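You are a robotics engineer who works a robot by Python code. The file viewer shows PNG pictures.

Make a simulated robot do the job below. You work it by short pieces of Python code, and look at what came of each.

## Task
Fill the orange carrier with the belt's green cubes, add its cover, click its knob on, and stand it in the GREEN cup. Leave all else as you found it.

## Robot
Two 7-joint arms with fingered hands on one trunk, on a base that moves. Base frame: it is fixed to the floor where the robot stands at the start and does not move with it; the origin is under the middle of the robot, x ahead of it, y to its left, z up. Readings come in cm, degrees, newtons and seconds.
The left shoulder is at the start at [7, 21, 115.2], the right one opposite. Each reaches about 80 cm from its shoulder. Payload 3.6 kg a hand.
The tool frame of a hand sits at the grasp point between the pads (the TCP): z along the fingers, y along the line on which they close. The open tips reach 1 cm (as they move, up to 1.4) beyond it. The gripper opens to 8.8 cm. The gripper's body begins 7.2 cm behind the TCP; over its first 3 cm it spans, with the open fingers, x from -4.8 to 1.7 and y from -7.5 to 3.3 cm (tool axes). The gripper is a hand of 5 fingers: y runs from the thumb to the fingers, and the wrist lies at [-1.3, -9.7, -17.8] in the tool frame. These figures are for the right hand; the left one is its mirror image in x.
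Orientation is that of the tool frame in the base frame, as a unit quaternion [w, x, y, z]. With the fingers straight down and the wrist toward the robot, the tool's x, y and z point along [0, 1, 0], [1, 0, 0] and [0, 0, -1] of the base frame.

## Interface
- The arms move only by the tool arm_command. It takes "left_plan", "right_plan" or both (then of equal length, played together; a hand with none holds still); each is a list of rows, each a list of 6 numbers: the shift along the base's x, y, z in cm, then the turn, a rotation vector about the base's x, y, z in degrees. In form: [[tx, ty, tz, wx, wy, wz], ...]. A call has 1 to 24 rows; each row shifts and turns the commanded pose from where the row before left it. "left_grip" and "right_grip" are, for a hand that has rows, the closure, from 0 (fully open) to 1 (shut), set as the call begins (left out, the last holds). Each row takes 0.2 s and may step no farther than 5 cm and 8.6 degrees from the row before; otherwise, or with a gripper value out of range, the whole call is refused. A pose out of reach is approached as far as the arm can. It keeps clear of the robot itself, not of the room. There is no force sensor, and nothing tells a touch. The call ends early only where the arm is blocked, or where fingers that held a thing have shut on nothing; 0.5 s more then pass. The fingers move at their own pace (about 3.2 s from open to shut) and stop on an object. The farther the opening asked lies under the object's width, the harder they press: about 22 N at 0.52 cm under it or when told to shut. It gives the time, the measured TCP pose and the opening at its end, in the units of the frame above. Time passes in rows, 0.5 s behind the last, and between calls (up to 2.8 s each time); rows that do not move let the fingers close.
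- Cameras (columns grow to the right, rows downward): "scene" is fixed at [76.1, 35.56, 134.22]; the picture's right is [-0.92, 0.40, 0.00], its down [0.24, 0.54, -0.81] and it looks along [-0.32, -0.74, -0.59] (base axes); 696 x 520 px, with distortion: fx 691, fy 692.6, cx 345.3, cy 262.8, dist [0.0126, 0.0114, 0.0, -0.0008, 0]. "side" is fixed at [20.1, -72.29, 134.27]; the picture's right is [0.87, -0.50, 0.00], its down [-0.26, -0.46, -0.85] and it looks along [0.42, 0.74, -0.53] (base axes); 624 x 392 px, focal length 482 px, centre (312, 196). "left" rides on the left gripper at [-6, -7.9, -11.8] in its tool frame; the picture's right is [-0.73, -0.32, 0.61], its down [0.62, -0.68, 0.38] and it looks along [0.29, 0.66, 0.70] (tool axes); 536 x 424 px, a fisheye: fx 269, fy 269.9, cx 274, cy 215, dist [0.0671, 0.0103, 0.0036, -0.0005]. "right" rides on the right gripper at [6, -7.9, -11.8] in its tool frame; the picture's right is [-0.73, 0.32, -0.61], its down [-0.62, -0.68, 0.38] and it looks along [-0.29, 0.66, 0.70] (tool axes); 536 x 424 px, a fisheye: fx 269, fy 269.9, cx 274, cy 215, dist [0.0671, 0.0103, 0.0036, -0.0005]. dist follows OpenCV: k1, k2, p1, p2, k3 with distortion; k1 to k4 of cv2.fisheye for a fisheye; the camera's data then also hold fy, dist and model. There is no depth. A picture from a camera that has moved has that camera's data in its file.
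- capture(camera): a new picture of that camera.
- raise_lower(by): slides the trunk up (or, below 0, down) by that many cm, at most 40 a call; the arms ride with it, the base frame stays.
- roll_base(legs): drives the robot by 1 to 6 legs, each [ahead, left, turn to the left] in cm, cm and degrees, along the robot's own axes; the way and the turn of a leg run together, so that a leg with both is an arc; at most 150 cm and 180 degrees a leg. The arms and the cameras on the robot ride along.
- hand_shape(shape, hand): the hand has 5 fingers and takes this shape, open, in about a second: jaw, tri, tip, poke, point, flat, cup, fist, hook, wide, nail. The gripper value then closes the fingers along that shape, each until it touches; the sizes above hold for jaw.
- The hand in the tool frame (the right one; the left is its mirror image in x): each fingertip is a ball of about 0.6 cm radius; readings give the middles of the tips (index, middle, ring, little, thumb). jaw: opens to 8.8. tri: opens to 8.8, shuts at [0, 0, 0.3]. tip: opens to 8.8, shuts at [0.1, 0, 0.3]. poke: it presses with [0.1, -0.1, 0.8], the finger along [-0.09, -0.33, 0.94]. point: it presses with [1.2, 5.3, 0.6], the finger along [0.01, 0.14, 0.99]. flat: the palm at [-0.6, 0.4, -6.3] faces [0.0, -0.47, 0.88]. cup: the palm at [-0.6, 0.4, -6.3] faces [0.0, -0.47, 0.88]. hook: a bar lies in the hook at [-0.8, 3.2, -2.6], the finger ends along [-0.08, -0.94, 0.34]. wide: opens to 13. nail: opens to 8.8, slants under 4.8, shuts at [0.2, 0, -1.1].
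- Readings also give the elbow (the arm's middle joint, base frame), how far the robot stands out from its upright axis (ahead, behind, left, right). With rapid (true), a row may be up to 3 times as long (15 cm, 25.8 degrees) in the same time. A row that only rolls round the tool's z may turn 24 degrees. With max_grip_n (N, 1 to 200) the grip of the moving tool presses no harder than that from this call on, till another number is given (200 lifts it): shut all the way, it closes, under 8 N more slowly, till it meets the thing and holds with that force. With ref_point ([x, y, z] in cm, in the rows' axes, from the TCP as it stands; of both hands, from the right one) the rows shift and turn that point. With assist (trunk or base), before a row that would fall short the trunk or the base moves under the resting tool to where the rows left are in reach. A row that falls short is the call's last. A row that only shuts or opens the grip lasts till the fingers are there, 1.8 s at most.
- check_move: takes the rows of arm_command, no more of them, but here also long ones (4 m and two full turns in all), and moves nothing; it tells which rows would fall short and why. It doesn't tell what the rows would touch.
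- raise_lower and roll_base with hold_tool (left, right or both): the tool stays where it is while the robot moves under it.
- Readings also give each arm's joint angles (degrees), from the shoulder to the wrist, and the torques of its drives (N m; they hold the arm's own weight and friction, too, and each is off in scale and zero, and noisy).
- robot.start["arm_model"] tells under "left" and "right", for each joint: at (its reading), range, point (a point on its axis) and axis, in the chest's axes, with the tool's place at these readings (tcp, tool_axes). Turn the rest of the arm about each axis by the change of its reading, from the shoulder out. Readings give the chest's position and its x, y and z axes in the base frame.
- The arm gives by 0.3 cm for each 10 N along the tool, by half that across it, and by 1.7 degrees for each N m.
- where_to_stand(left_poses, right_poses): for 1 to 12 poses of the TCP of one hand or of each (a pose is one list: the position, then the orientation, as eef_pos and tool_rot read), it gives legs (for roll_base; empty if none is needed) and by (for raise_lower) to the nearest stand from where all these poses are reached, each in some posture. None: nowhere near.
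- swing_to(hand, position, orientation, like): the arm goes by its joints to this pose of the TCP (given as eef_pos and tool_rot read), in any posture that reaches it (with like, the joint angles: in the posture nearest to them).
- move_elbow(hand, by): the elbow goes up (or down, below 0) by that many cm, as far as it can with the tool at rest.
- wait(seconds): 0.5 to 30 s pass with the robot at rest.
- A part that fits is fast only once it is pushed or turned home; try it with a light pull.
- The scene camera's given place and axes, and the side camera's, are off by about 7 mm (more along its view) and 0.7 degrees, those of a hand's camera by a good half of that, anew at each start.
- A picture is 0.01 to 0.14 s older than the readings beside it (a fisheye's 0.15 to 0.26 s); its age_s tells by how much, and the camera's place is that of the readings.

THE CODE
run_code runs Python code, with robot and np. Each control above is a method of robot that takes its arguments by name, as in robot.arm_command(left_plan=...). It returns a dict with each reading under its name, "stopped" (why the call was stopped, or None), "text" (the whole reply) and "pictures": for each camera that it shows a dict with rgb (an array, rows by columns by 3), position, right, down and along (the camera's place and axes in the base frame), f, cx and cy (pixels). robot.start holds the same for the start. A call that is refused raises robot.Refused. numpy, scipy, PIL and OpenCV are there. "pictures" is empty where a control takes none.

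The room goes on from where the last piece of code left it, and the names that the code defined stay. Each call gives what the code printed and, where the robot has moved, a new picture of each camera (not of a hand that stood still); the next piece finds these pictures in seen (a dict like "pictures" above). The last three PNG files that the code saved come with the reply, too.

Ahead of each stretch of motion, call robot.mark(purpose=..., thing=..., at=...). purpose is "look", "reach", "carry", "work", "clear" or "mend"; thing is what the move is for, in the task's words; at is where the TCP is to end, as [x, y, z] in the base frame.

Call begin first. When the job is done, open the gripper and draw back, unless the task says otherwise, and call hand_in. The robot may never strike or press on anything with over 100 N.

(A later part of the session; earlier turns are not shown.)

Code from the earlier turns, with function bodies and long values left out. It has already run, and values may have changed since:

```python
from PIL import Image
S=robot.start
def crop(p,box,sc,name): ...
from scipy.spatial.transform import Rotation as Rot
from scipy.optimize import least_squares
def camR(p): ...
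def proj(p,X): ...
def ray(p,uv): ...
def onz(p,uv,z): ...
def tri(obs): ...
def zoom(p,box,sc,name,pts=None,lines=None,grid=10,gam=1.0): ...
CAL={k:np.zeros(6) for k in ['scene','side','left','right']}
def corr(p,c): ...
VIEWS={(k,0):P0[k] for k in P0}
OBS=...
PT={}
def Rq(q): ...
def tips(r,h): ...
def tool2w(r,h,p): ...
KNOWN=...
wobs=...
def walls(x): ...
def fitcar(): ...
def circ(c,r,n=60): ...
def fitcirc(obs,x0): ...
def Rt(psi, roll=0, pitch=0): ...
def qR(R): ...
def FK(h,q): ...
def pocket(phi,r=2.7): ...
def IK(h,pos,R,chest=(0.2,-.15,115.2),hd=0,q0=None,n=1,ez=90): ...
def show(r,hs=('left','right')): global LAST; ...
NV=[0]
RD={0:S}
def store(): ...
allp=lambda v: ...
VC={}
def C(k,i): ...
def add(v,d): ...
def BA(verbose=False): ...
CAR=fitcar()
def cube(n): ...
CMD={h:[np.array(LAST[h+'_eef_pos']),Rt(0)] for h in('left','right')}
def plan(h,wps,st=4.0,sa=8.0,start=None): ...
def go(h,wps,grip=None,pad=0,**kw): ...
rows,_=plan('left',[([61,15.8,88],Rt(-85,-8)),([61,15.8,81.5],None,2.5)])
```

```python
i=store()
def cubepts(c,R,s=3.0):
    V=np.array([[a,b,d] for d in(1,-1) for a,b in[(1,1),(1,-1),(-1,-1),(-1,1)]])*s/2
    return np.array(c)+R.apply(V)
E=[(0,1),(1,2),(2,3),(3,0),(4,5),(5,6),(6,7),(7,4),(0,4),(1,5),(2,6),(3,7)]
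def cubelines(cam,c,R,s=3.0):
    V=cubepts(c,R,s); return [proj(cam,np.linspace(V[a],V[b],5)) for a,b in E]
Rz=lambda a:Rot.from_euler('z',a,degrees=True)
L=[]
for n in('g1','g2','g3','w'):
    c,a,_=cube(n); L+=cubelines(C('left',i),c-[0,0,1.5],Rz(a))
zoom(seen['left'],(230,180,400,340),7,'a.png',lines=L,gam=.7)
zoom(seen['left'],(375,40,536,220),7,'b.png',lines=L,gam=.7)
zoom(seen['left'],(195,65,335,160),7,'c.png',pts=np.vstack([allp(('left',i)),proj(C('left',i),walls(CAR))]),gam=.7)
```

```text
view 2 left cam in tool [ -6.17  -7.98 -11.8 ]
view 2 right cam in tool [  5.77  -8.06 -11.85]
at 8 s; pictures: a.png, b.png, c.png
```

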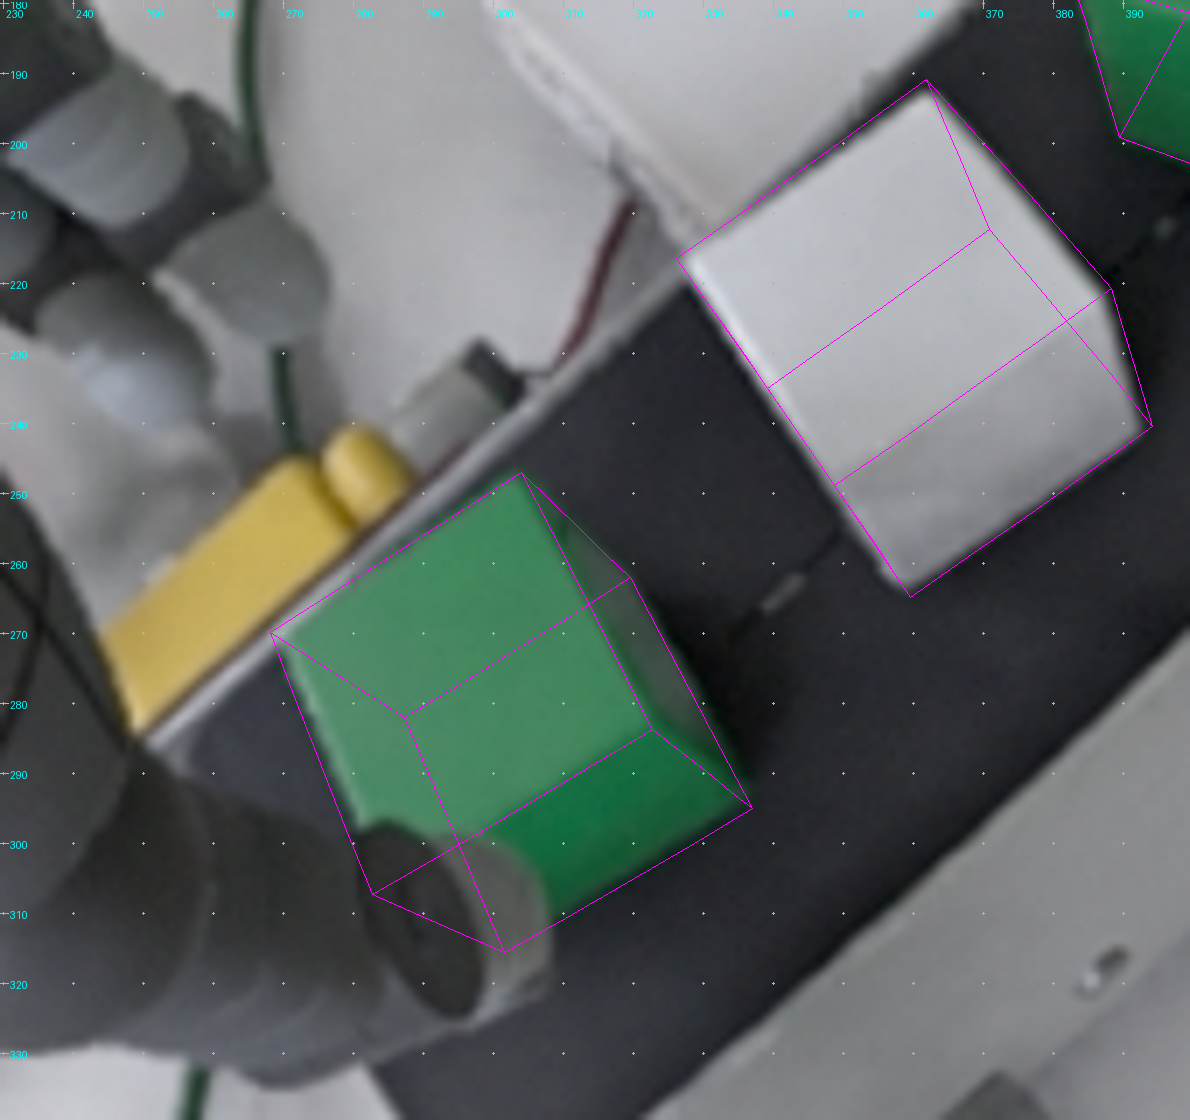

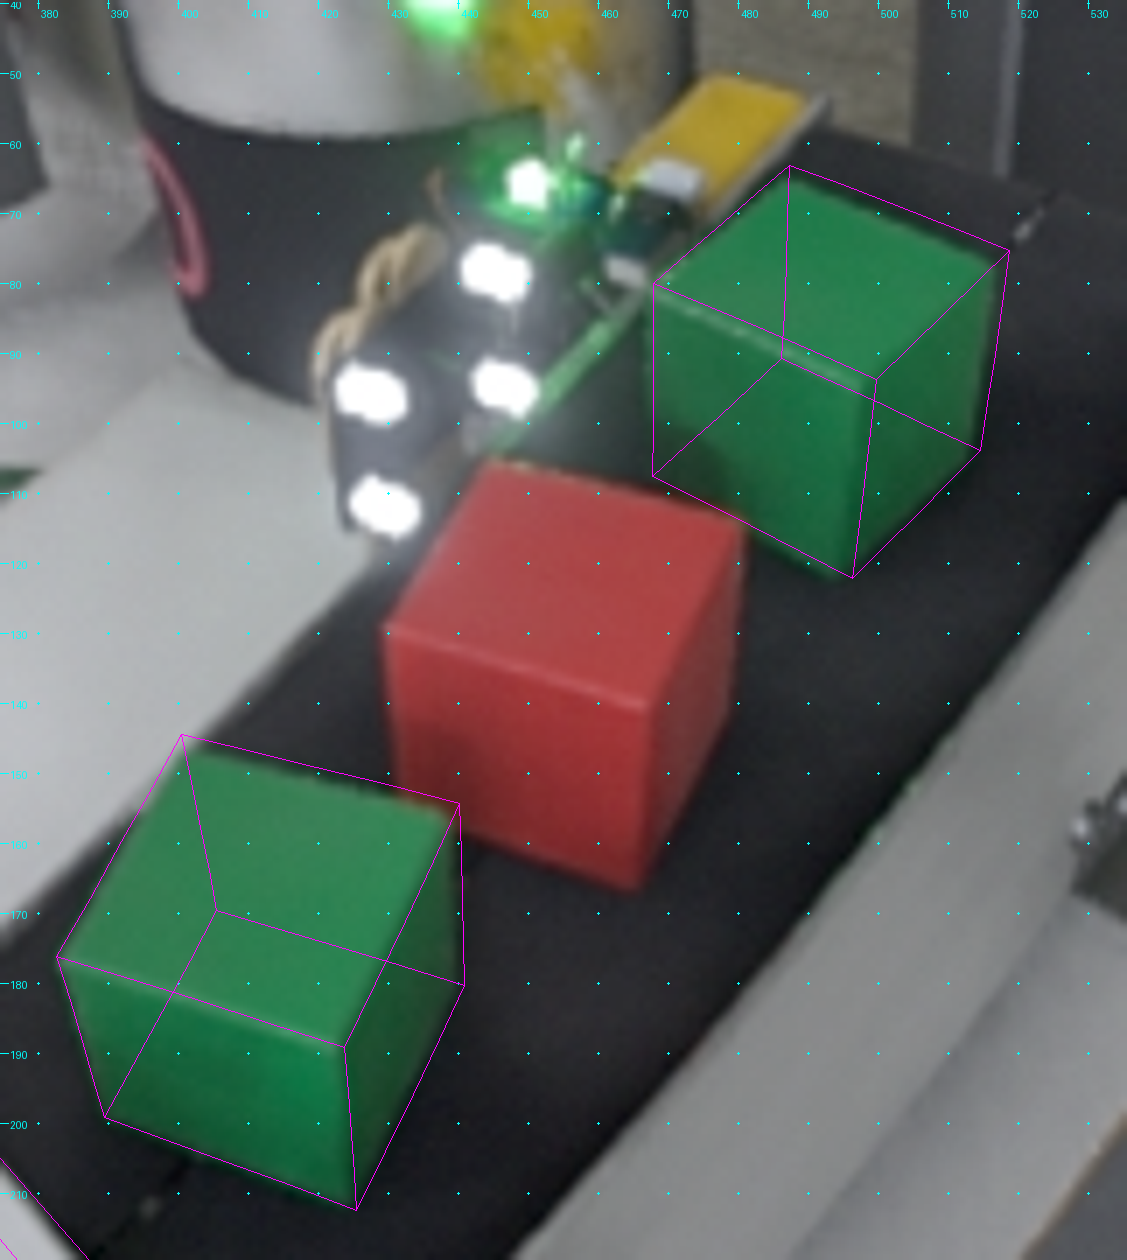

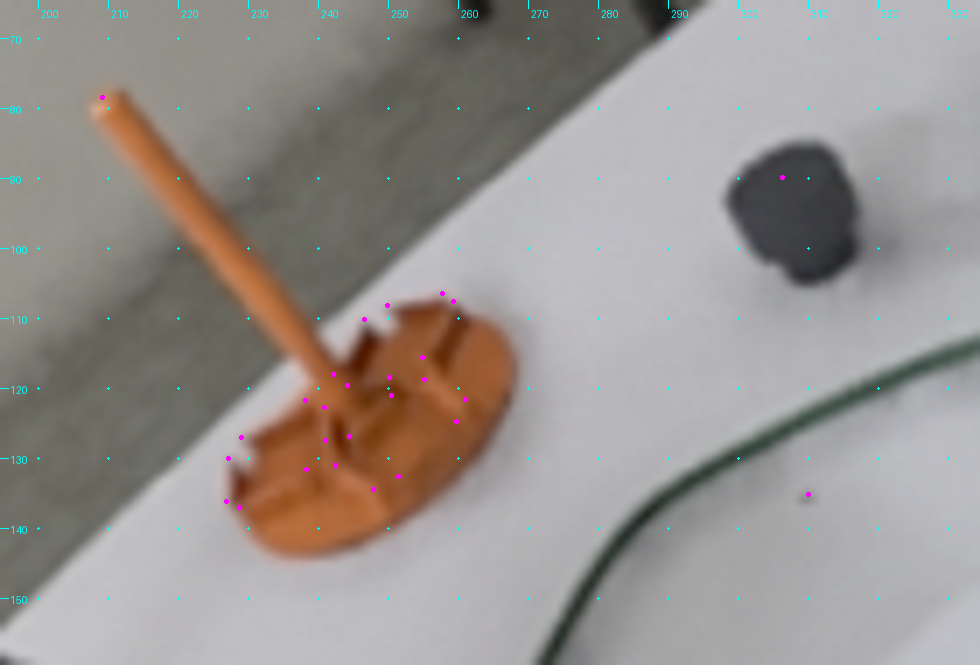

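```python
add(('left',2),{'post':(209.2,79),'T_d3':(309.8,135.4),'g3c':(303.8,247),'g3b':(269,270),'g3d':(322.3,283.5),'wb':(327.3,216.3),'wc':(361.5,192),'wd':(387.3,221.5),
'g2a':(382.3,176),'g2b':(400.7,145.8),'g2c':(439,155.3),'g2d':(423,188.7),'g1d':(466.7,80.7),'g1a':(486.5,64.8),'g1b':(516.7,77),'g1c':(497.7,94.7)})
BA(); CAR=fitcar()
for n in('g1','g2','g3'): print(n,cube(n))
for a,b in [((525,500.5),(427.5,95.7)),((522,512),(429.5,111.8)),((543.3,484.7),(445.3,78.2)),((540.3,496),(446.5,95))]:
    print('led',tri([(C('scene',0),np.array(a)),(C('left',2),np.array(b))]))
print('ir',tri([(C('scene',0),np.array((570,465.5))),(C('left',2),np.array((471,65)))]),tri([(C('scene',0),np.array((560,475))),(C('left',2),np.array((464,78)))]))
CMD['left'][0]=CMD['left'][0]+[.1,.15,0]
go('left',[([61.13,15.95,77.45],None,1.8)])
r=robot.arm_command(left_plan=[[0]*6],left_grip=1.0,max_grip_n=10); show(r,('left',))
pg=robot.capture(camera='left')['pictures']['left']
if 2.4<r['left_opening']<3.2:
    robot.mark(purpose='carry',thing='green cube',at=[62.3,-20.9,68.9])
    go('left',[([61.13,15.95,79.5],None,2),([61,14.5,83.5],None,2.5)])
c,a,_=cube('g3')
zoom(pg,(230,180,400,340),7,'a.png',lines=cubelines(corr(pg,CAL['left']),c-[0,0,1.47],Rz(a),2.94),gam=.7)
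```

```text
{'scene': array([ 0.34,  0.47, -0.67, -0.2 ,  0.27,  0.24]), 'side': array([-0.15,  0.59, -0.07, -0.06,  0.  ,  0.03]), 'left': array([ 0.32,  0.15,  0.01,  0.05,  0.16, -0.07]), 'right': array([ 0.02, -0.44, -0.06, -0.02,  0.05, -0.09])} table 66.14111967001755
[ 63.18 -23.46 -11.1   67.39   1.     0.82   4.39   1.06   1.72   1.64
   3.93] 0.22323085783384572
g1 (array([39.74, 10.14, 78.03]), np.float64(10.176565617561968), np.float64(2.925907914369125))
g2 (array([50.58, 13.18, 78.16]), np.float64(31.457608732166), np.float64(2.96046890943551))
g3 (array([61.1, 15.9, 78.1]), np.float64(3.8171854617176533), np.float64(2.927911346990775))
led (array([44.94,  7.9 , 77.86]), [array([-0.1, -0.1]), array([0.1, 0.1])])
led (array([44.94,  7.9 , 76.06]), [array([-0. , -0.2]), array([0.1, 0.2])])
led (array([42.33,  7.21, 77.91]), [array([ 0. , -0.1]), array([0. , 0.1])])
led (array([42.24,  7.12, 75.96]), [array([-0.2, -0.1]), array([0.2, 0.1])])
ir (array([37.42,  5.53, 76.14]), [array([-0.2, -0.1]), array([0.3, 0.1])]) (array([38.36,  5.44, 75.02]), [array([-0.3, -0.1]), array([0.3, 0.1])])
t 8.8 stopped None base [9.37, -7.55, 0.1] chest [9.33, -6.98, 108.25]
left [61.05, 15.97, 77.51] [0.004, 0.996, 0.035, -0.078] open 5.01 q [76.6, 49.5, -93.4, 74.1, 124.8, -66.8, -71.2] elbow [37.54, 35.64, 102.93] 
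  tips [[-0.72, 3.16, 0.4], [0.68, 3.1, 0.32], [2.17, -0.62, -4.58], [3.02, -0.72, -5.15], [0.03, -3.14, 0.32]] 
  tq [14.49, 1.28, 5.72, 0.54, 0.35, -0.01, -0.08]
  err [-0.08  0.02  0.06] [-0.14 -0.05  0.04]
t 10.9 stopped None base [9.37, -7.55, 0.1] chest [9.34, -6.98, 108.24]
left [61.07, 15.97, 77.5] [0.003, 0.996, 0.035, -0.077] open 2.35 q [76.6, 49.5, -93.4, 74.1, 124.8, -66.7, -71.2] elbow [37.54, 35.64, 102.93] 
  tips [[-0.68, 1.74, 0.43], [0.7, 1.64, 0.37], [2.05, -0.59, -5.09], [3.06, -0.54, -5.63], [0.06, -2.04, 0.21]] 
  tq [14.8, 1.08, 5.65, 0.46, 0.4, -0.12, -0.06]
at 11 s; pictures: scene, left, side, a.png
```

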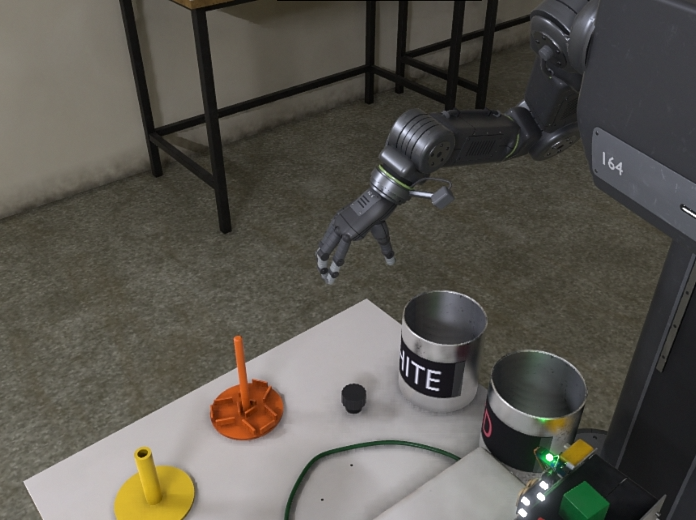

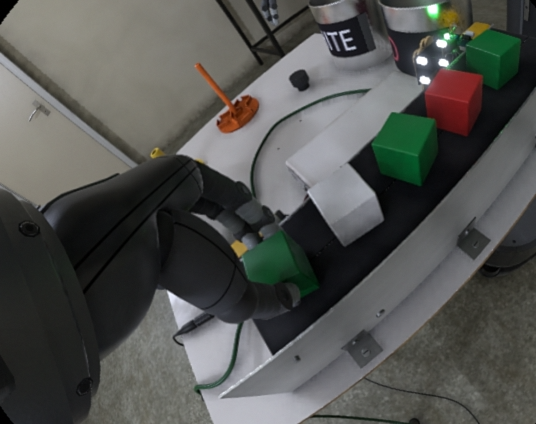

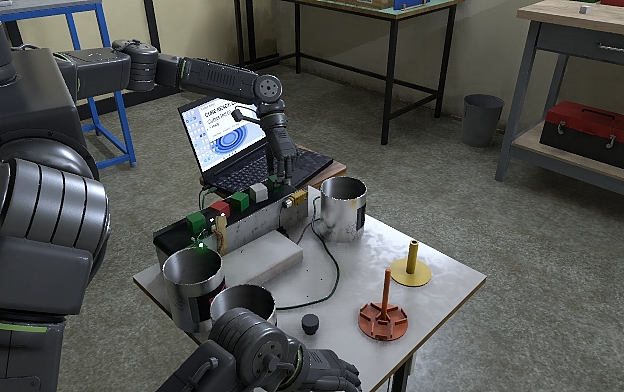

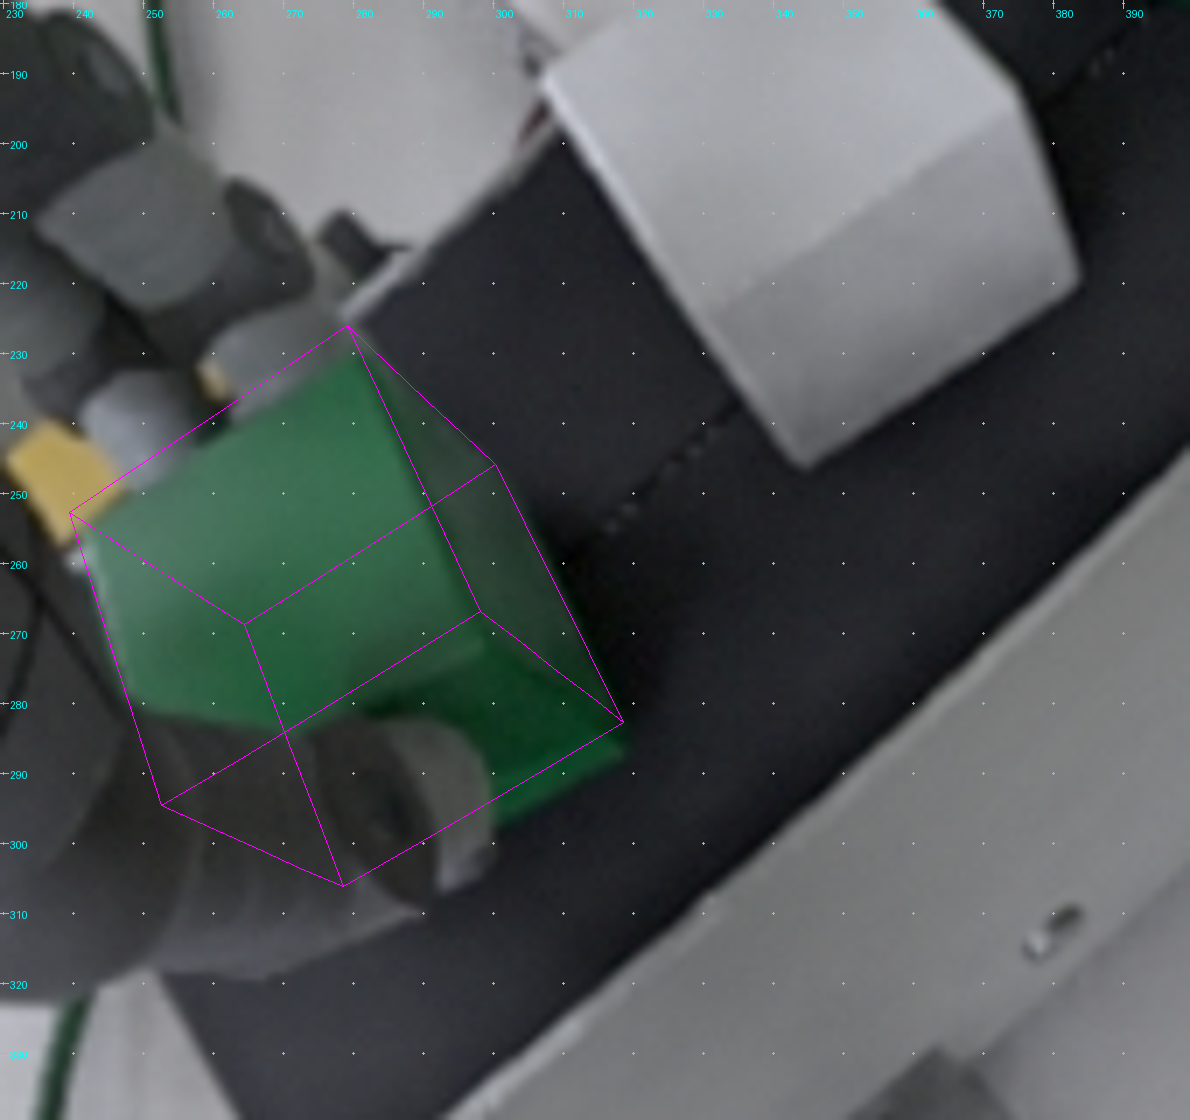

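```python
robot.mark(purpose='carry',thing='green cube',at=[62.3,-20.9,68.9])
pB=pocket(CAR[2]+120); RB=Rt(19,-9); off=0.22*RB.apply([0,1,0])
W=[([61.13,15.95,80.5],None,3),([61,13,83],Rt(-78,-9)),([60.5,-8,80],Rt(10,-9)),([60.8,-16.5,74],RB),(np.r_[pB,70.5]+off,None,2)]
rows,_=plan('left',W); ck=robot.check_move(left_plan=rows)['text']; print(len(rows),ck)
if 'every row is in reach' in ck: go('left',W)
```

```text
22 every row is in reach
left fingertips at the last pose, as now bent (base frame): [[64.2, -21.0, 70.3], [63.8, -19.7, 70.1], [60.9, -18.3, 75.3], [60.5, -17.4, 75.6], [60.4, -21.6, 70.4]]
t 16.3 stopped None base [9.37, -7.55, 0.1] chest [9.27, -7.18, 108.21]
left [62.26, -20.87, 70.62] [0.064, 0.578, 0.812, -0.046] open 2.33 q [66.5, -8.2, -98.8, 66.2, 31.1, -76.7, 110.1] elbow [43.71, 6.86, 95.86] 
  tips [[-0.68, 1.74, 0.43], [0.82, 1.68, 0.3], [2.13, -0.28, -5.45], [3.06, -0.49, -5.93], [0.06, -2.04, 0.21]] 
  tq [15.22, -2.14, 4.75, 1.46, -0.63, -0.12, -0.04]
  err [-0.25 -0.04  0.12] [-0.05  0.03  0.11]
at 16 s; pictures: scene, left, side
```

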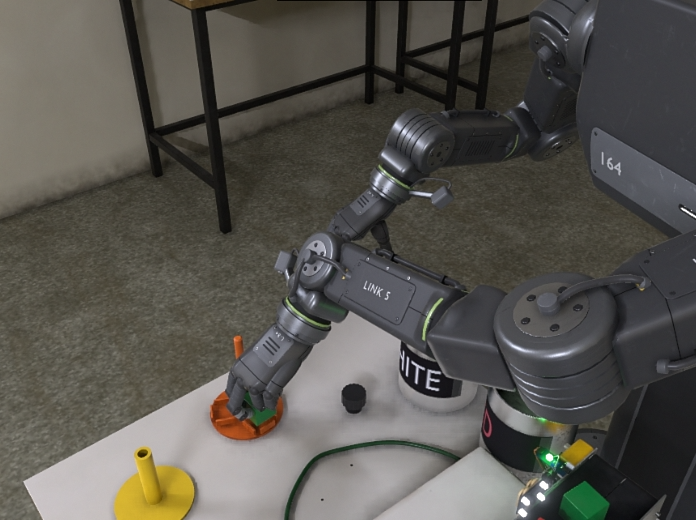

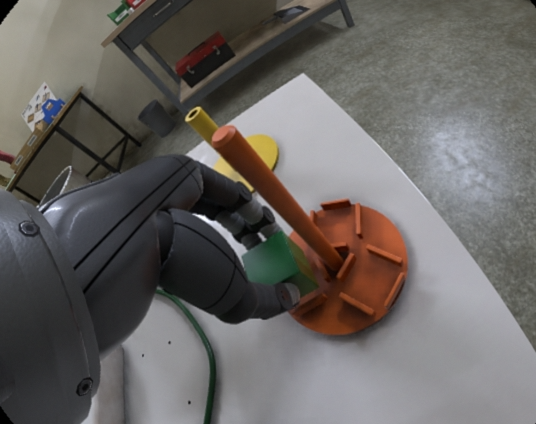

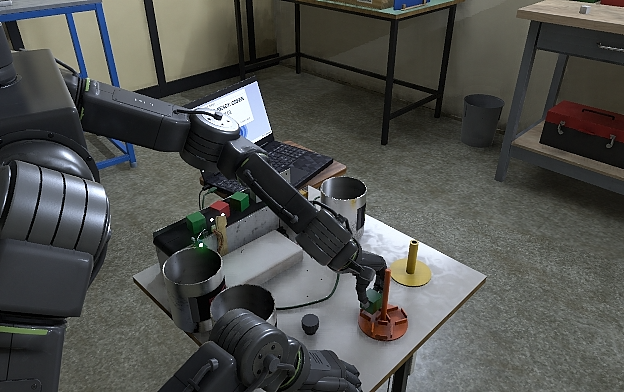

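```python
def grab(cams=('scene','side','left','right'),n=4):
    NV[0]+=1; i=NV[0]; RD[i]=LAST
    for k in cams:
        ps=[robot.capture(camera=k)['pictures'][k] for _ in range(n)]
        p=dict(ps[-1]); p['rgb']=np.mean([q['rgb'] for q in ps],0).round().astype(np.uint8); VIEWS[(k,i)]=p
        if k in('left','right'): print('view',i,k,'cam in tool',Rq(LAST[k+'_tool_rot']).inv().apply(p['position']-LAST[k+'_eef_pos']))
    return i
i=grab()
def wl(cam):
    Wp=walls(CAR); return [proj(cam,Wp[j:j+2]) for j in range(0,24,2)]
cg=np.array(LAST['left_eef_pos'])-off-[0,0,.87]
def cz(k,i,c,half,sc,name,lines,gam=.7,pts=None):
    u,v=proj(C(k,i),c)[0].round().astype(int); return zoom(VIEWS[(k,i)],(u-half,v-half,u+half,v+half),sc,name,lines=lines,gam=gam,pts=pts)
zoom(VIEWS[('left',i)],(230,190,415,340),8,'a.png',pts=np.vstack([proj(C('left',i),walls(CAR)),proj(C('left',i),cubepts(cg,Rz(19),2.94))]),gam=.7)
ims=[cz(k,i,cg,h,s,'t.png',None,pts=np.vstack([proj(C(k,i),walls(CAR)),proj(C(k,i),cubepts(cg,Rz(19),2.94))])) for k,h,s in[('scene',30,13),('side',30,13)]]
def join(ims,name):
    im=Image.new('RGB',(sum(a.width for a in ims),max(a.height for a in ims))); x=0
    for a in ims: im.paste(a,(x,0)); x+=a.width
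    im.save(name)
import os; os.remove('t.png')
join(ims,'b.png')
cz('right',i,cg,45,11,'c.png',None,pts=np.vstack([proj(C('right',i),walls(CAR)),proj(C('right',i),cubepts(cg,Rz(19),2.94))]))
```

```text
view 3 left cam in tool [ -6.11  -7.91 -11.62]
view 3 right cam in tool [  5.93  -8.17 -11.63]
at 16 s; pictures: a.png, b.png, c.png
```

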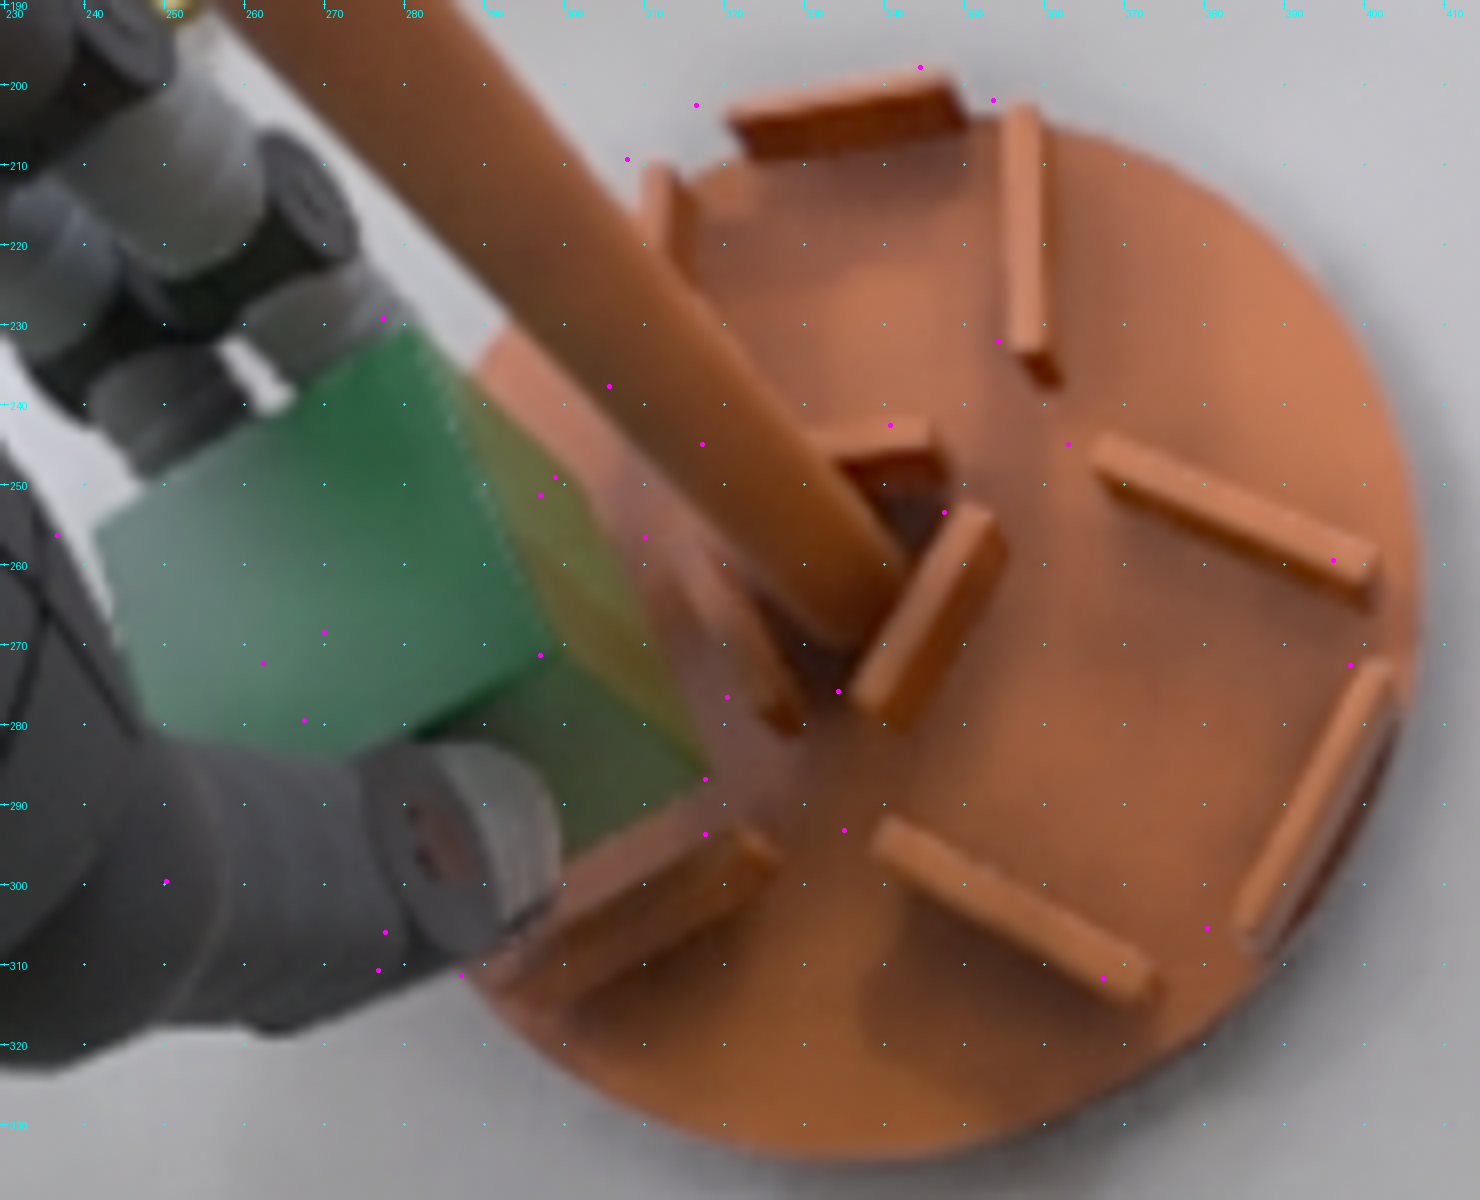

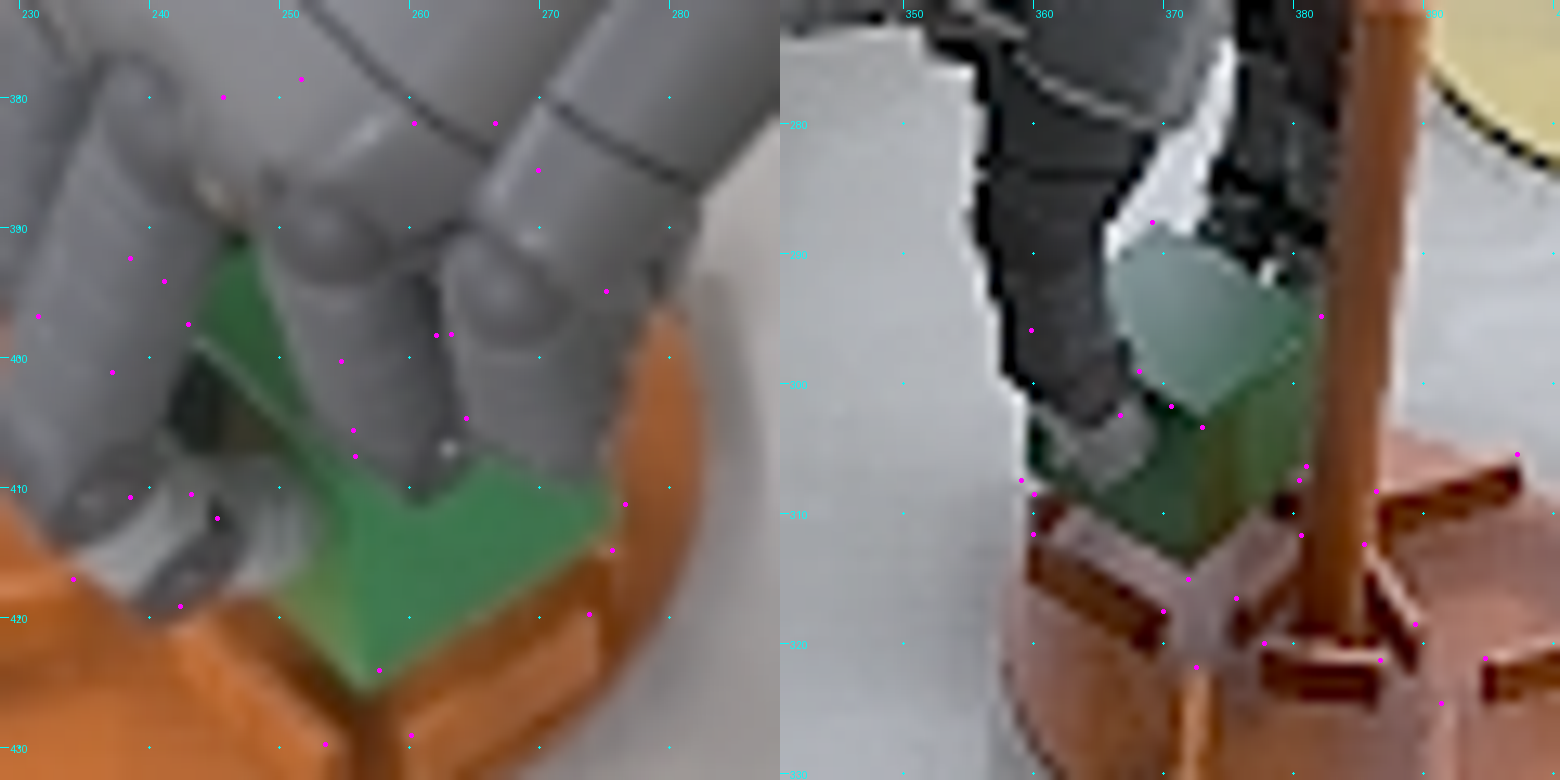

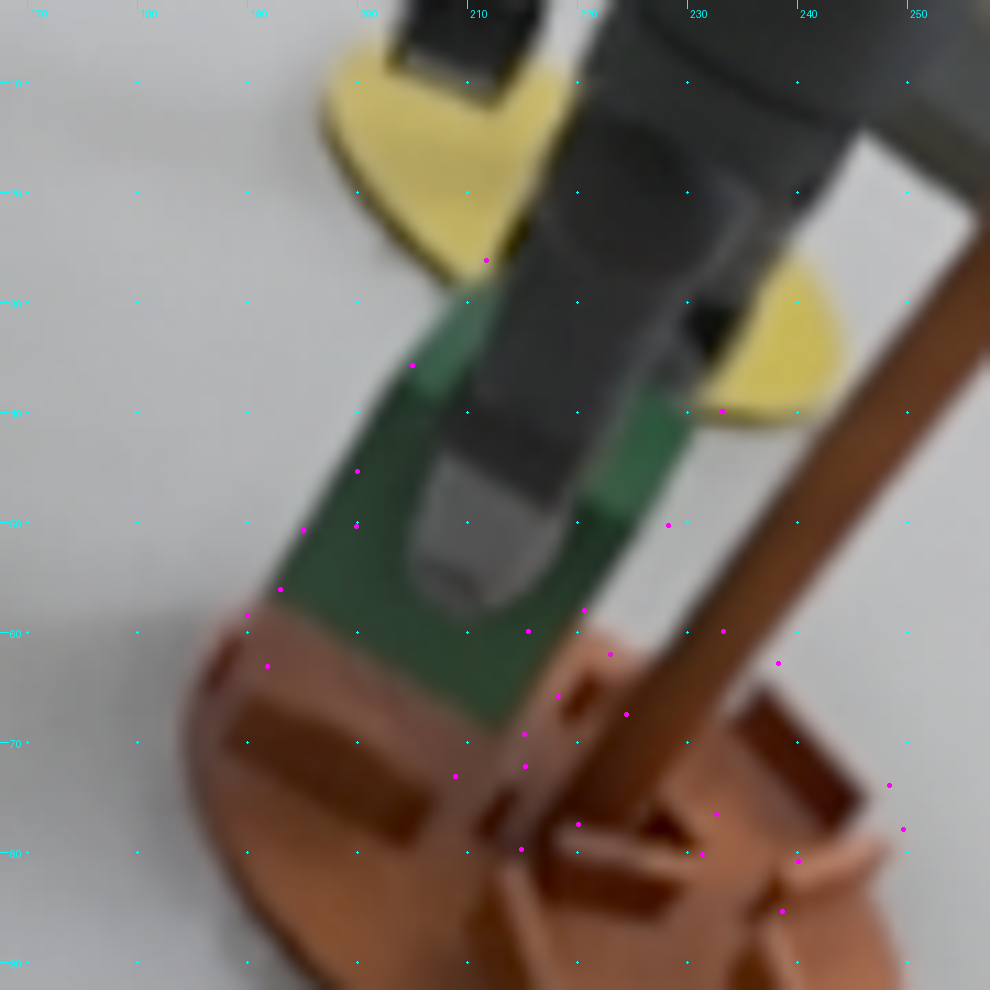

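```python
def reg(v,wuv,extra=()):
    Wp=walls(CAR); wuv=np.array(wuv,float).reshape(-1,2); pr=proj(C(*v),Wp)
    X=[Wp[np.argmin(np.linalg.norm(pr-uv,axis=1))] for uv in wuv]+[PT[n] if isinstance(n,str) else n for n,_ in extra]; U=np.array(list(wuv)+[u for _,u in extra])
    s=least_squares(lambda c:np.r_[(proj(corr(VIEWS[v],CAL[v[0]]+c),X)-U).ravel()/.5,c/np.array([.12]*3+[.15]*3)],np.zeros(6),loss='soft_l1',f_scale=2)
    VC[v]=s.x; print('reg',v,s.x,'rms px',np.std(s.fun[:-6])*.5)
def fitcube(obs,c0,R0,s0=2.95,sr=5):
    V=cubepts(c0,R0,s0); idx={v:[np.argmin(np.linalg.norm(proj(C(*v),V)-uv,axis=1)) for uv in L] for v,L in obs.items()}
    def res(x):
        V=cubepts(x[:3],Rot.from_rotvec(x[3:6],degrees=True)*R0,x[6])
        return np.concatenate([(proj(C(*v),V[idx[v]])-np.array(L)).ravel()/.5 for v,L in obs.items()]+[x[3:6]/sr,[(x[6]-s0)/.03],(x[:3]-c0)/.3])
    s=least_squares(res,np.r_[c0,0,0,0,s0],loss='soft_l1',f_scale=2); print('cube',s.x,'rms',np.std(s.fun[:-7])*.5,idx); return s.x
wl3=[(319.8,202.7),(348,198.5),(357,202.5),(357.5,233),(311.3,210),(345.5,243.3),(351,253.3),(338,277.5),(366.5,245.5),(400.8,260.3),(402,272.3),(384.8,305.8),(339.5,293.7),(372.5,312.3),(321,293.5),(325,277)]
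reg(('left',3),wl3)
wr3=[(190.5,64.7),(207,74.3),(218,78.3),(230.5,81),(213.8,80.7),(237.3,64),(246.8,75),(248.2,79.3),(238.5,82),(237.3,86.3)]
reg(('right',3),wr3,[('T_d1',(107.2,12.3)),('T_d3',(90.7,36)),('T_far',(284.5,44)),('knob',(120.5,73.7))])
wobs[('left',3)]=wl3; wobs[('right',3)]=wr3
CAR=fitcar(); reg(('left',3),wl3)
x=fitcube({('left',3):[(241,255.5),(280,230),(298.3,271),(318.3,287.7),(301.5,249.5)],('scene',3):[(256.7,425.7),(275.5,412.5),(243,397.5)],('side',3):[(373,302.7),(372,314),(369.5,287.5)],('right',3):[(212.7,69.3),(191,57),(225.5,50.5),(203,36)]},cg,Rz(19))
print('pocket',pocket(CAR[2]+120,(CAR[4]+CAR[6])/2))
```

```text
reg ('left', 3) [-0.23 -0.02  0.02  0.04 -0.04  0.06] rms px 0.4664712909305258
reg ('right', 3) [ 0.14 -0.08 -0.06  0.04  0.05  0.03] rms px 0.3199904627628708
[ 63.17 -23.46 -11.06  67.38   0.98   0.85   4.39   1.07   1.71   1.64
   3.94] 0.27827343283237255
reg ('left', 3) [-0.22 -0.01  0.03  0.04 -0.05  0.04] rms px 0.3360211993464128
cube [ 62.2  -20.77  69.63  -0.7    1.2   -1.19   2.89] rms 0.5548886349698333 {('left', 3): [np.int64(0), np.int64(1), np.int64(2), np.int64(6), np.int64(5)], ('scene', 3): [np.int64(4), np.int64(7), np.int64(1)], ('side', 3): [np.int64(2), np.int64(6), np.int64(0)], ('right', 3): [np.int64(6), np.int64(7), np.int64(2), np.int64(3)]}
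pocket [ 62.3  -20.92]
at 16 s; pictures: none, as the robot has not moved
```

```python
def rel(h,steps,**kw):
    p,R=CMD[h]; W=[]
    for s in steps:
        p=p+np.array(s[0],float)
        if len(s)>1 and s[1] is not None: R=Rot.from_rotvec(s[1],degrees=True)*R
        W.append((p,R,s[2] if len(s)>2 else 4))
    return go(h,W,**kw)
rel('left',[([.11,-.14,-.25],[.4,-.7,1.1]),([0,0,-1.37],None,.5)])
i=grab()
pc=np.r_[pocket(CAR[2]+120,2.69),66.55+1.46]
zoom(VIEWS[('left',i)],(220,180,415,340),6,'a.png',gam=.7)
join([cz(k,i,pc,h,s,'b.png',None,pts=np.vstack([proj(C(k,j),walls(CAR)),proj(C(k,j),cubepts(pc,Rz(19),2.92))])) for k,j,h,s in[('scene',i,30,9),('side',i,30,9),('right',3,45,6)]],'b.png')
```

```text
t 17.6 stopped None base [9.37, -7.55, 0.1] chest [9.27, -7.18, 108.23]
left [62.51, -21.12, 68.99] [0.066, 0.572, 0.817, -0.039] open 2.33 q [62.4, -9.5, -96.2, 62.4, 26.3, -76.4, 108.8] elbow [42.61, 6.18, 94.37] 
  tips [[-0.68, 1.74, 0.43], [0.82, 1.68, 0.3], [2.13, -0.28, -5.45], [3.06, -0.49, -5.93], [0.06, -2.04, 0.21]] 
  tq [14.29, -2.56, 4.75, 1.92, -0.71, -0.25, -0.08]
  err [-0.11 -0.15  0.11] [ 0.05  0.14 -0.04]
view 4 left cam in tool [ -5.8   -7.94 -11.78]
view 4 right cam in tool [  5.93  -8.17 -11.64]
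at 18 s; pictures: scene, left, side, a.png, b.png
```

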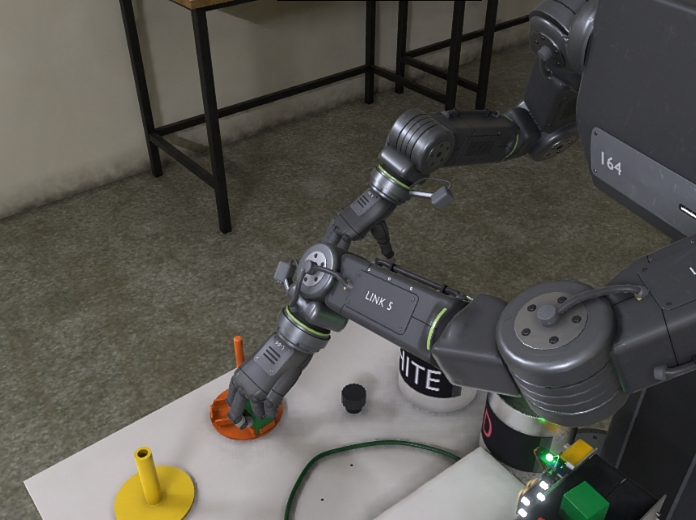

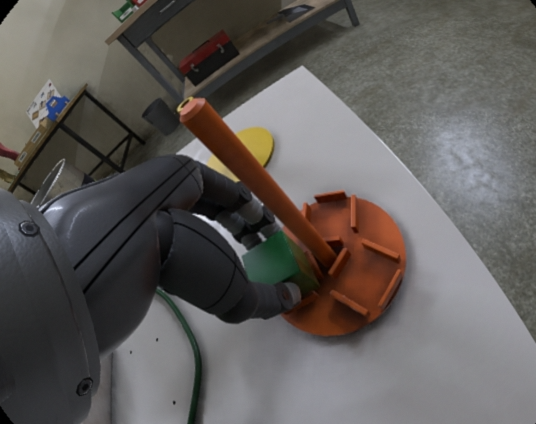

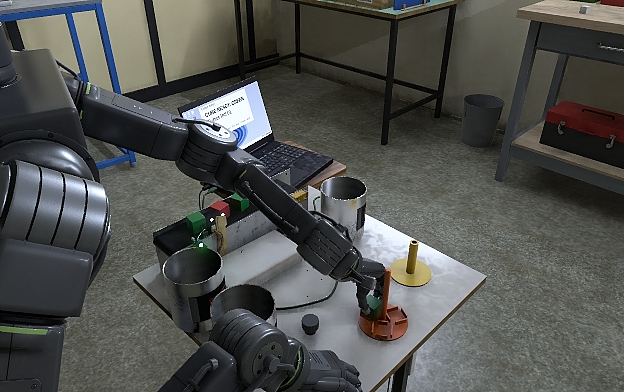

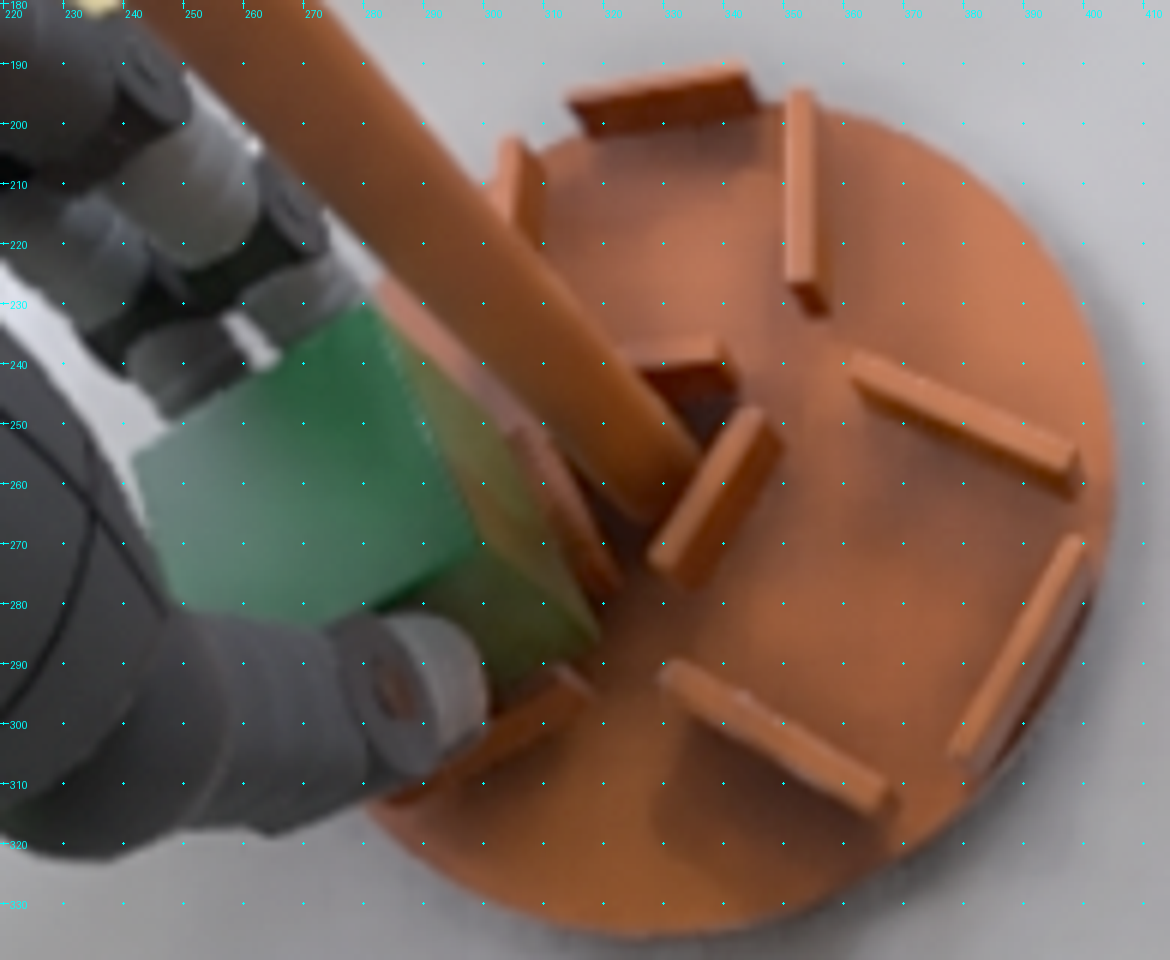

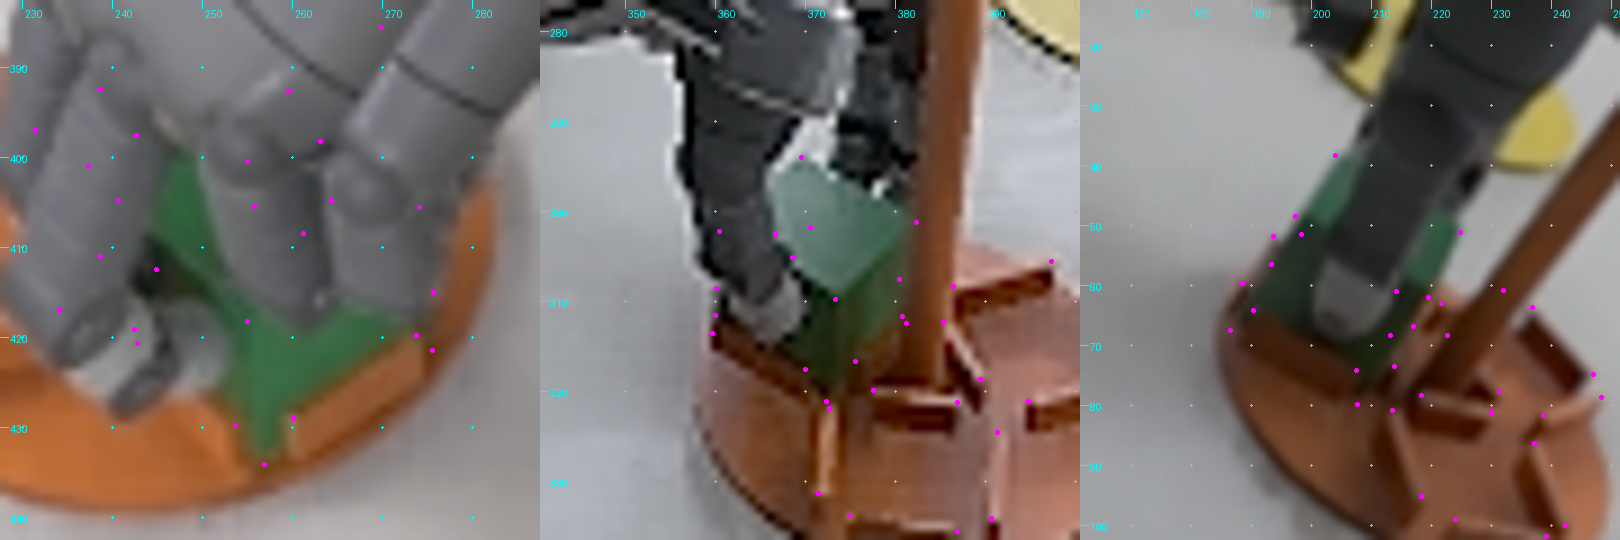

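```python
robot.mark(purpose='clear',thing='green cube',at=[64,27,90])
r=robot.arm_command(left_plan=[[0]*6],left_grip=0.5); show(r,('left',))
p,R=CMD['left']
W=[(p+[-.1,.3,3],None,3),([61,-15,79],None),([60,0,87],Rt(-5,-5)),([64,27,90],Rt(-40))]
rows,_=plan('left',W); ck=robot.check_move(left_plan=rows)['text']; print(len(rows),ck)
if 'every row is in reach' in ck: go('left',W)
WR=[([42,-33,85],Rt(15)),([39.7,10.1,88],Rt(100,9)),([39.7,10.1,81.5],None,3.3)]
rows,_=plan('right',WR); print(len(rows),robot.check_move(right_plan=rows)['text'])
```

```text
t 19.2 stopped None base [9.37, -7.55, 0.1] chest [9.27, -7.18, 108.23]
left [62.53, -21.1, 69.01] [0.067, 0.572, 0.817, -0.039] open 4.38 q [62.4, -9.5, -96.2, 62.5, 26.2, -76.4, 108.8] elbow [42.61, 6.18, 94.37] 
  tips [[-0.67, 2.83, 0.35], [0.72, 2.82, 0.29], [2.21, -0.63, -4.73], [3.12, -0.59, -5.32], [-0.02, -2.83, 0.32]] 
  tq [14.54, -3.13, 4.48, 1.82, -0.6, -0.15, -0.02]
17 every row is in reach
left fingertips at the last pose, as now bent (base frame): [[65.5, 24.7, 89.7], [66.4, 25.7, 89.8], [64.7, 29.0, 94.8], [65.3, 29.7, 95.4], [61.6, 28.9, 89.8]]
t 23.9 stopped None base [9.37, -7.55, 0.1] chest [9.42, -7.02, 108.12]
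left [63.94, 26.92, 89.96] [0.001, 0.907, 0.421, 0.0] open 4.42 q [108.9, 69.3, -114.8, 92.1, 111.7, -48.2, -25.8] elbow [29.29, 41.97, 111.21] 
  tips [[-0.67, 2.83, 0.35], [0.72, 2.82, 0.29], [2.21, -0.63, -4.73], [3.12, -0.59, -5.32], [-0.02, -2.83, 0.32]] 
  tq [12.0, -3.01, 6.44, -0.27, 0.08, 0.5, -0.02]
  err [-0.06 -0.08 -0.04] [-0.1  -0.05 -0.2 ]
16 right hand would fall short: row 1, 2, 3, 4, 5, 6, 7, 8 (row 1: joint 4 at its end (1 is at the shoulder); short by 3.1 cm and 4.0 degrees; another posture of the arm reaches the last pose; with assist the robot looks for a place from which the rows are in reach)
right fingertips at the last pose, as now bent (base frame): [[38.2, 14.9, 81.4], [39.6, 15.2, 81.0], [41.0, 15.5, 81.1], [42.5, 15.5, 82.5], [40.5, 5.2, 81.4]]
at 24 s; pictures: scene, left, side
```

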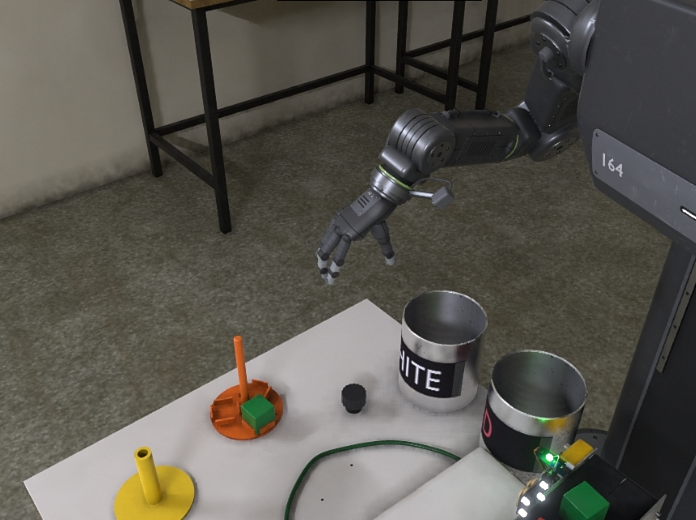

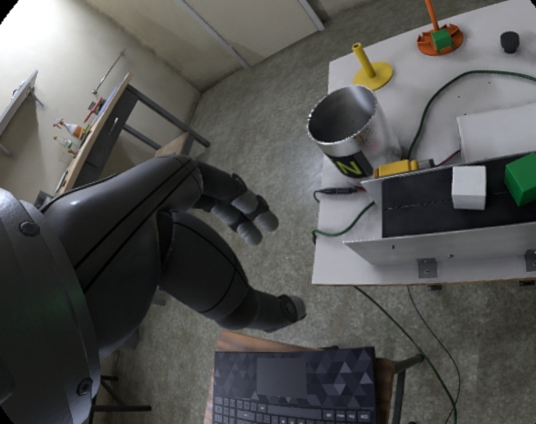

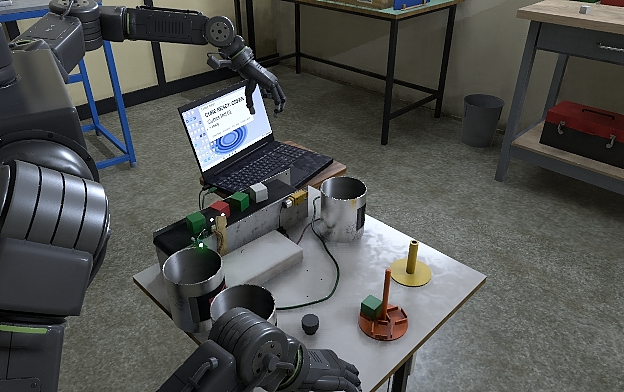

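```python
robot.mark(purpose='reach',thing='green cube',at=[39.7,10.1,77.4])
WR=[([50,-36,83],Rt(15)),([51,-25,88],Rt(45,3)),([39.7,10.1,86],Rt(100,9))]
rows,_=plan('right',WR+[([39.7,10.1,77.4],None)]); ck=robot.check_move(right_plan=rows)['text']; print(len(rows),ck)
if 'every row is in reach' in ck:
    robot.hand_shape(shape='tri',hand='right')
    go('right',WR,grip=0.5,max_grip_n=10)
    if LAST['right_elbow'][2]>94: go('right',[([39.7,10.1,80.5],None,3)])
```

```text
21 every row is in reach
right fingertips at the last pose, as now bent (base frame): [[38.3, 14.8, 77.3], [39.6, 15.2, 77.0], [41.0, 15.4, 77.1], [42.5, 15.5, 78.4], [40.5, 5.2, 77.3]]
t 29.4 stopped None base [9.37, -7.55, 0.1] chest [9.48, -6.88, 108.14]
right [39.87, 10.03, 86.07] [-0.079, -0.089, 0.993, -0.007] open 4.39 q [70.3, 4.7, -80.3, 104.4, 83.0, -65.6, -2.2] elbow [45.47, -27.84, 98.45] 
  tips [[0.74, 2.83, 0.4], [-0.67, 2.82, 0.27], [-2.1, -0.65, -4.59], [-3.16, -0.68, -5.13], [0.06, -2.9, 0.31]] 
  tq [16.17, -0.96, 6.27, 1.74, 0.13, 0.6, 0.04]
  err [ 0.17 -0.07  0.07] [-0.01  0.1   0.24]
t 30.4 stopped None base [9.37, -7.55, 0.1] chest [9.47, -6.89, 108.14]
right [39.36, 10.08, 80.49] [-0.079, -0.089, 0.993, -0.007] open 4.39 q [64.8, 5.4, -84.7, 102.0, 78.3, -61.5, -5.7] elbow [44.31, -27.78, 95.38] 
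  tips [[0.74, 2.83, 0.4], [-0.67, 2.82, 0.27], [-2.1, -0.65, -4.59], [-3.16, -0.68, -5.13], [0.06, -2.9, 0.31]] 
  tq [15.71, -1.49, 6.01, 2.16, 0.14, 0.66, 0.08]
  err [-0.34 -0.02 -0.01] [-0.01  0.1   0.24]
at 30 s; pictures: scene, right, side
```

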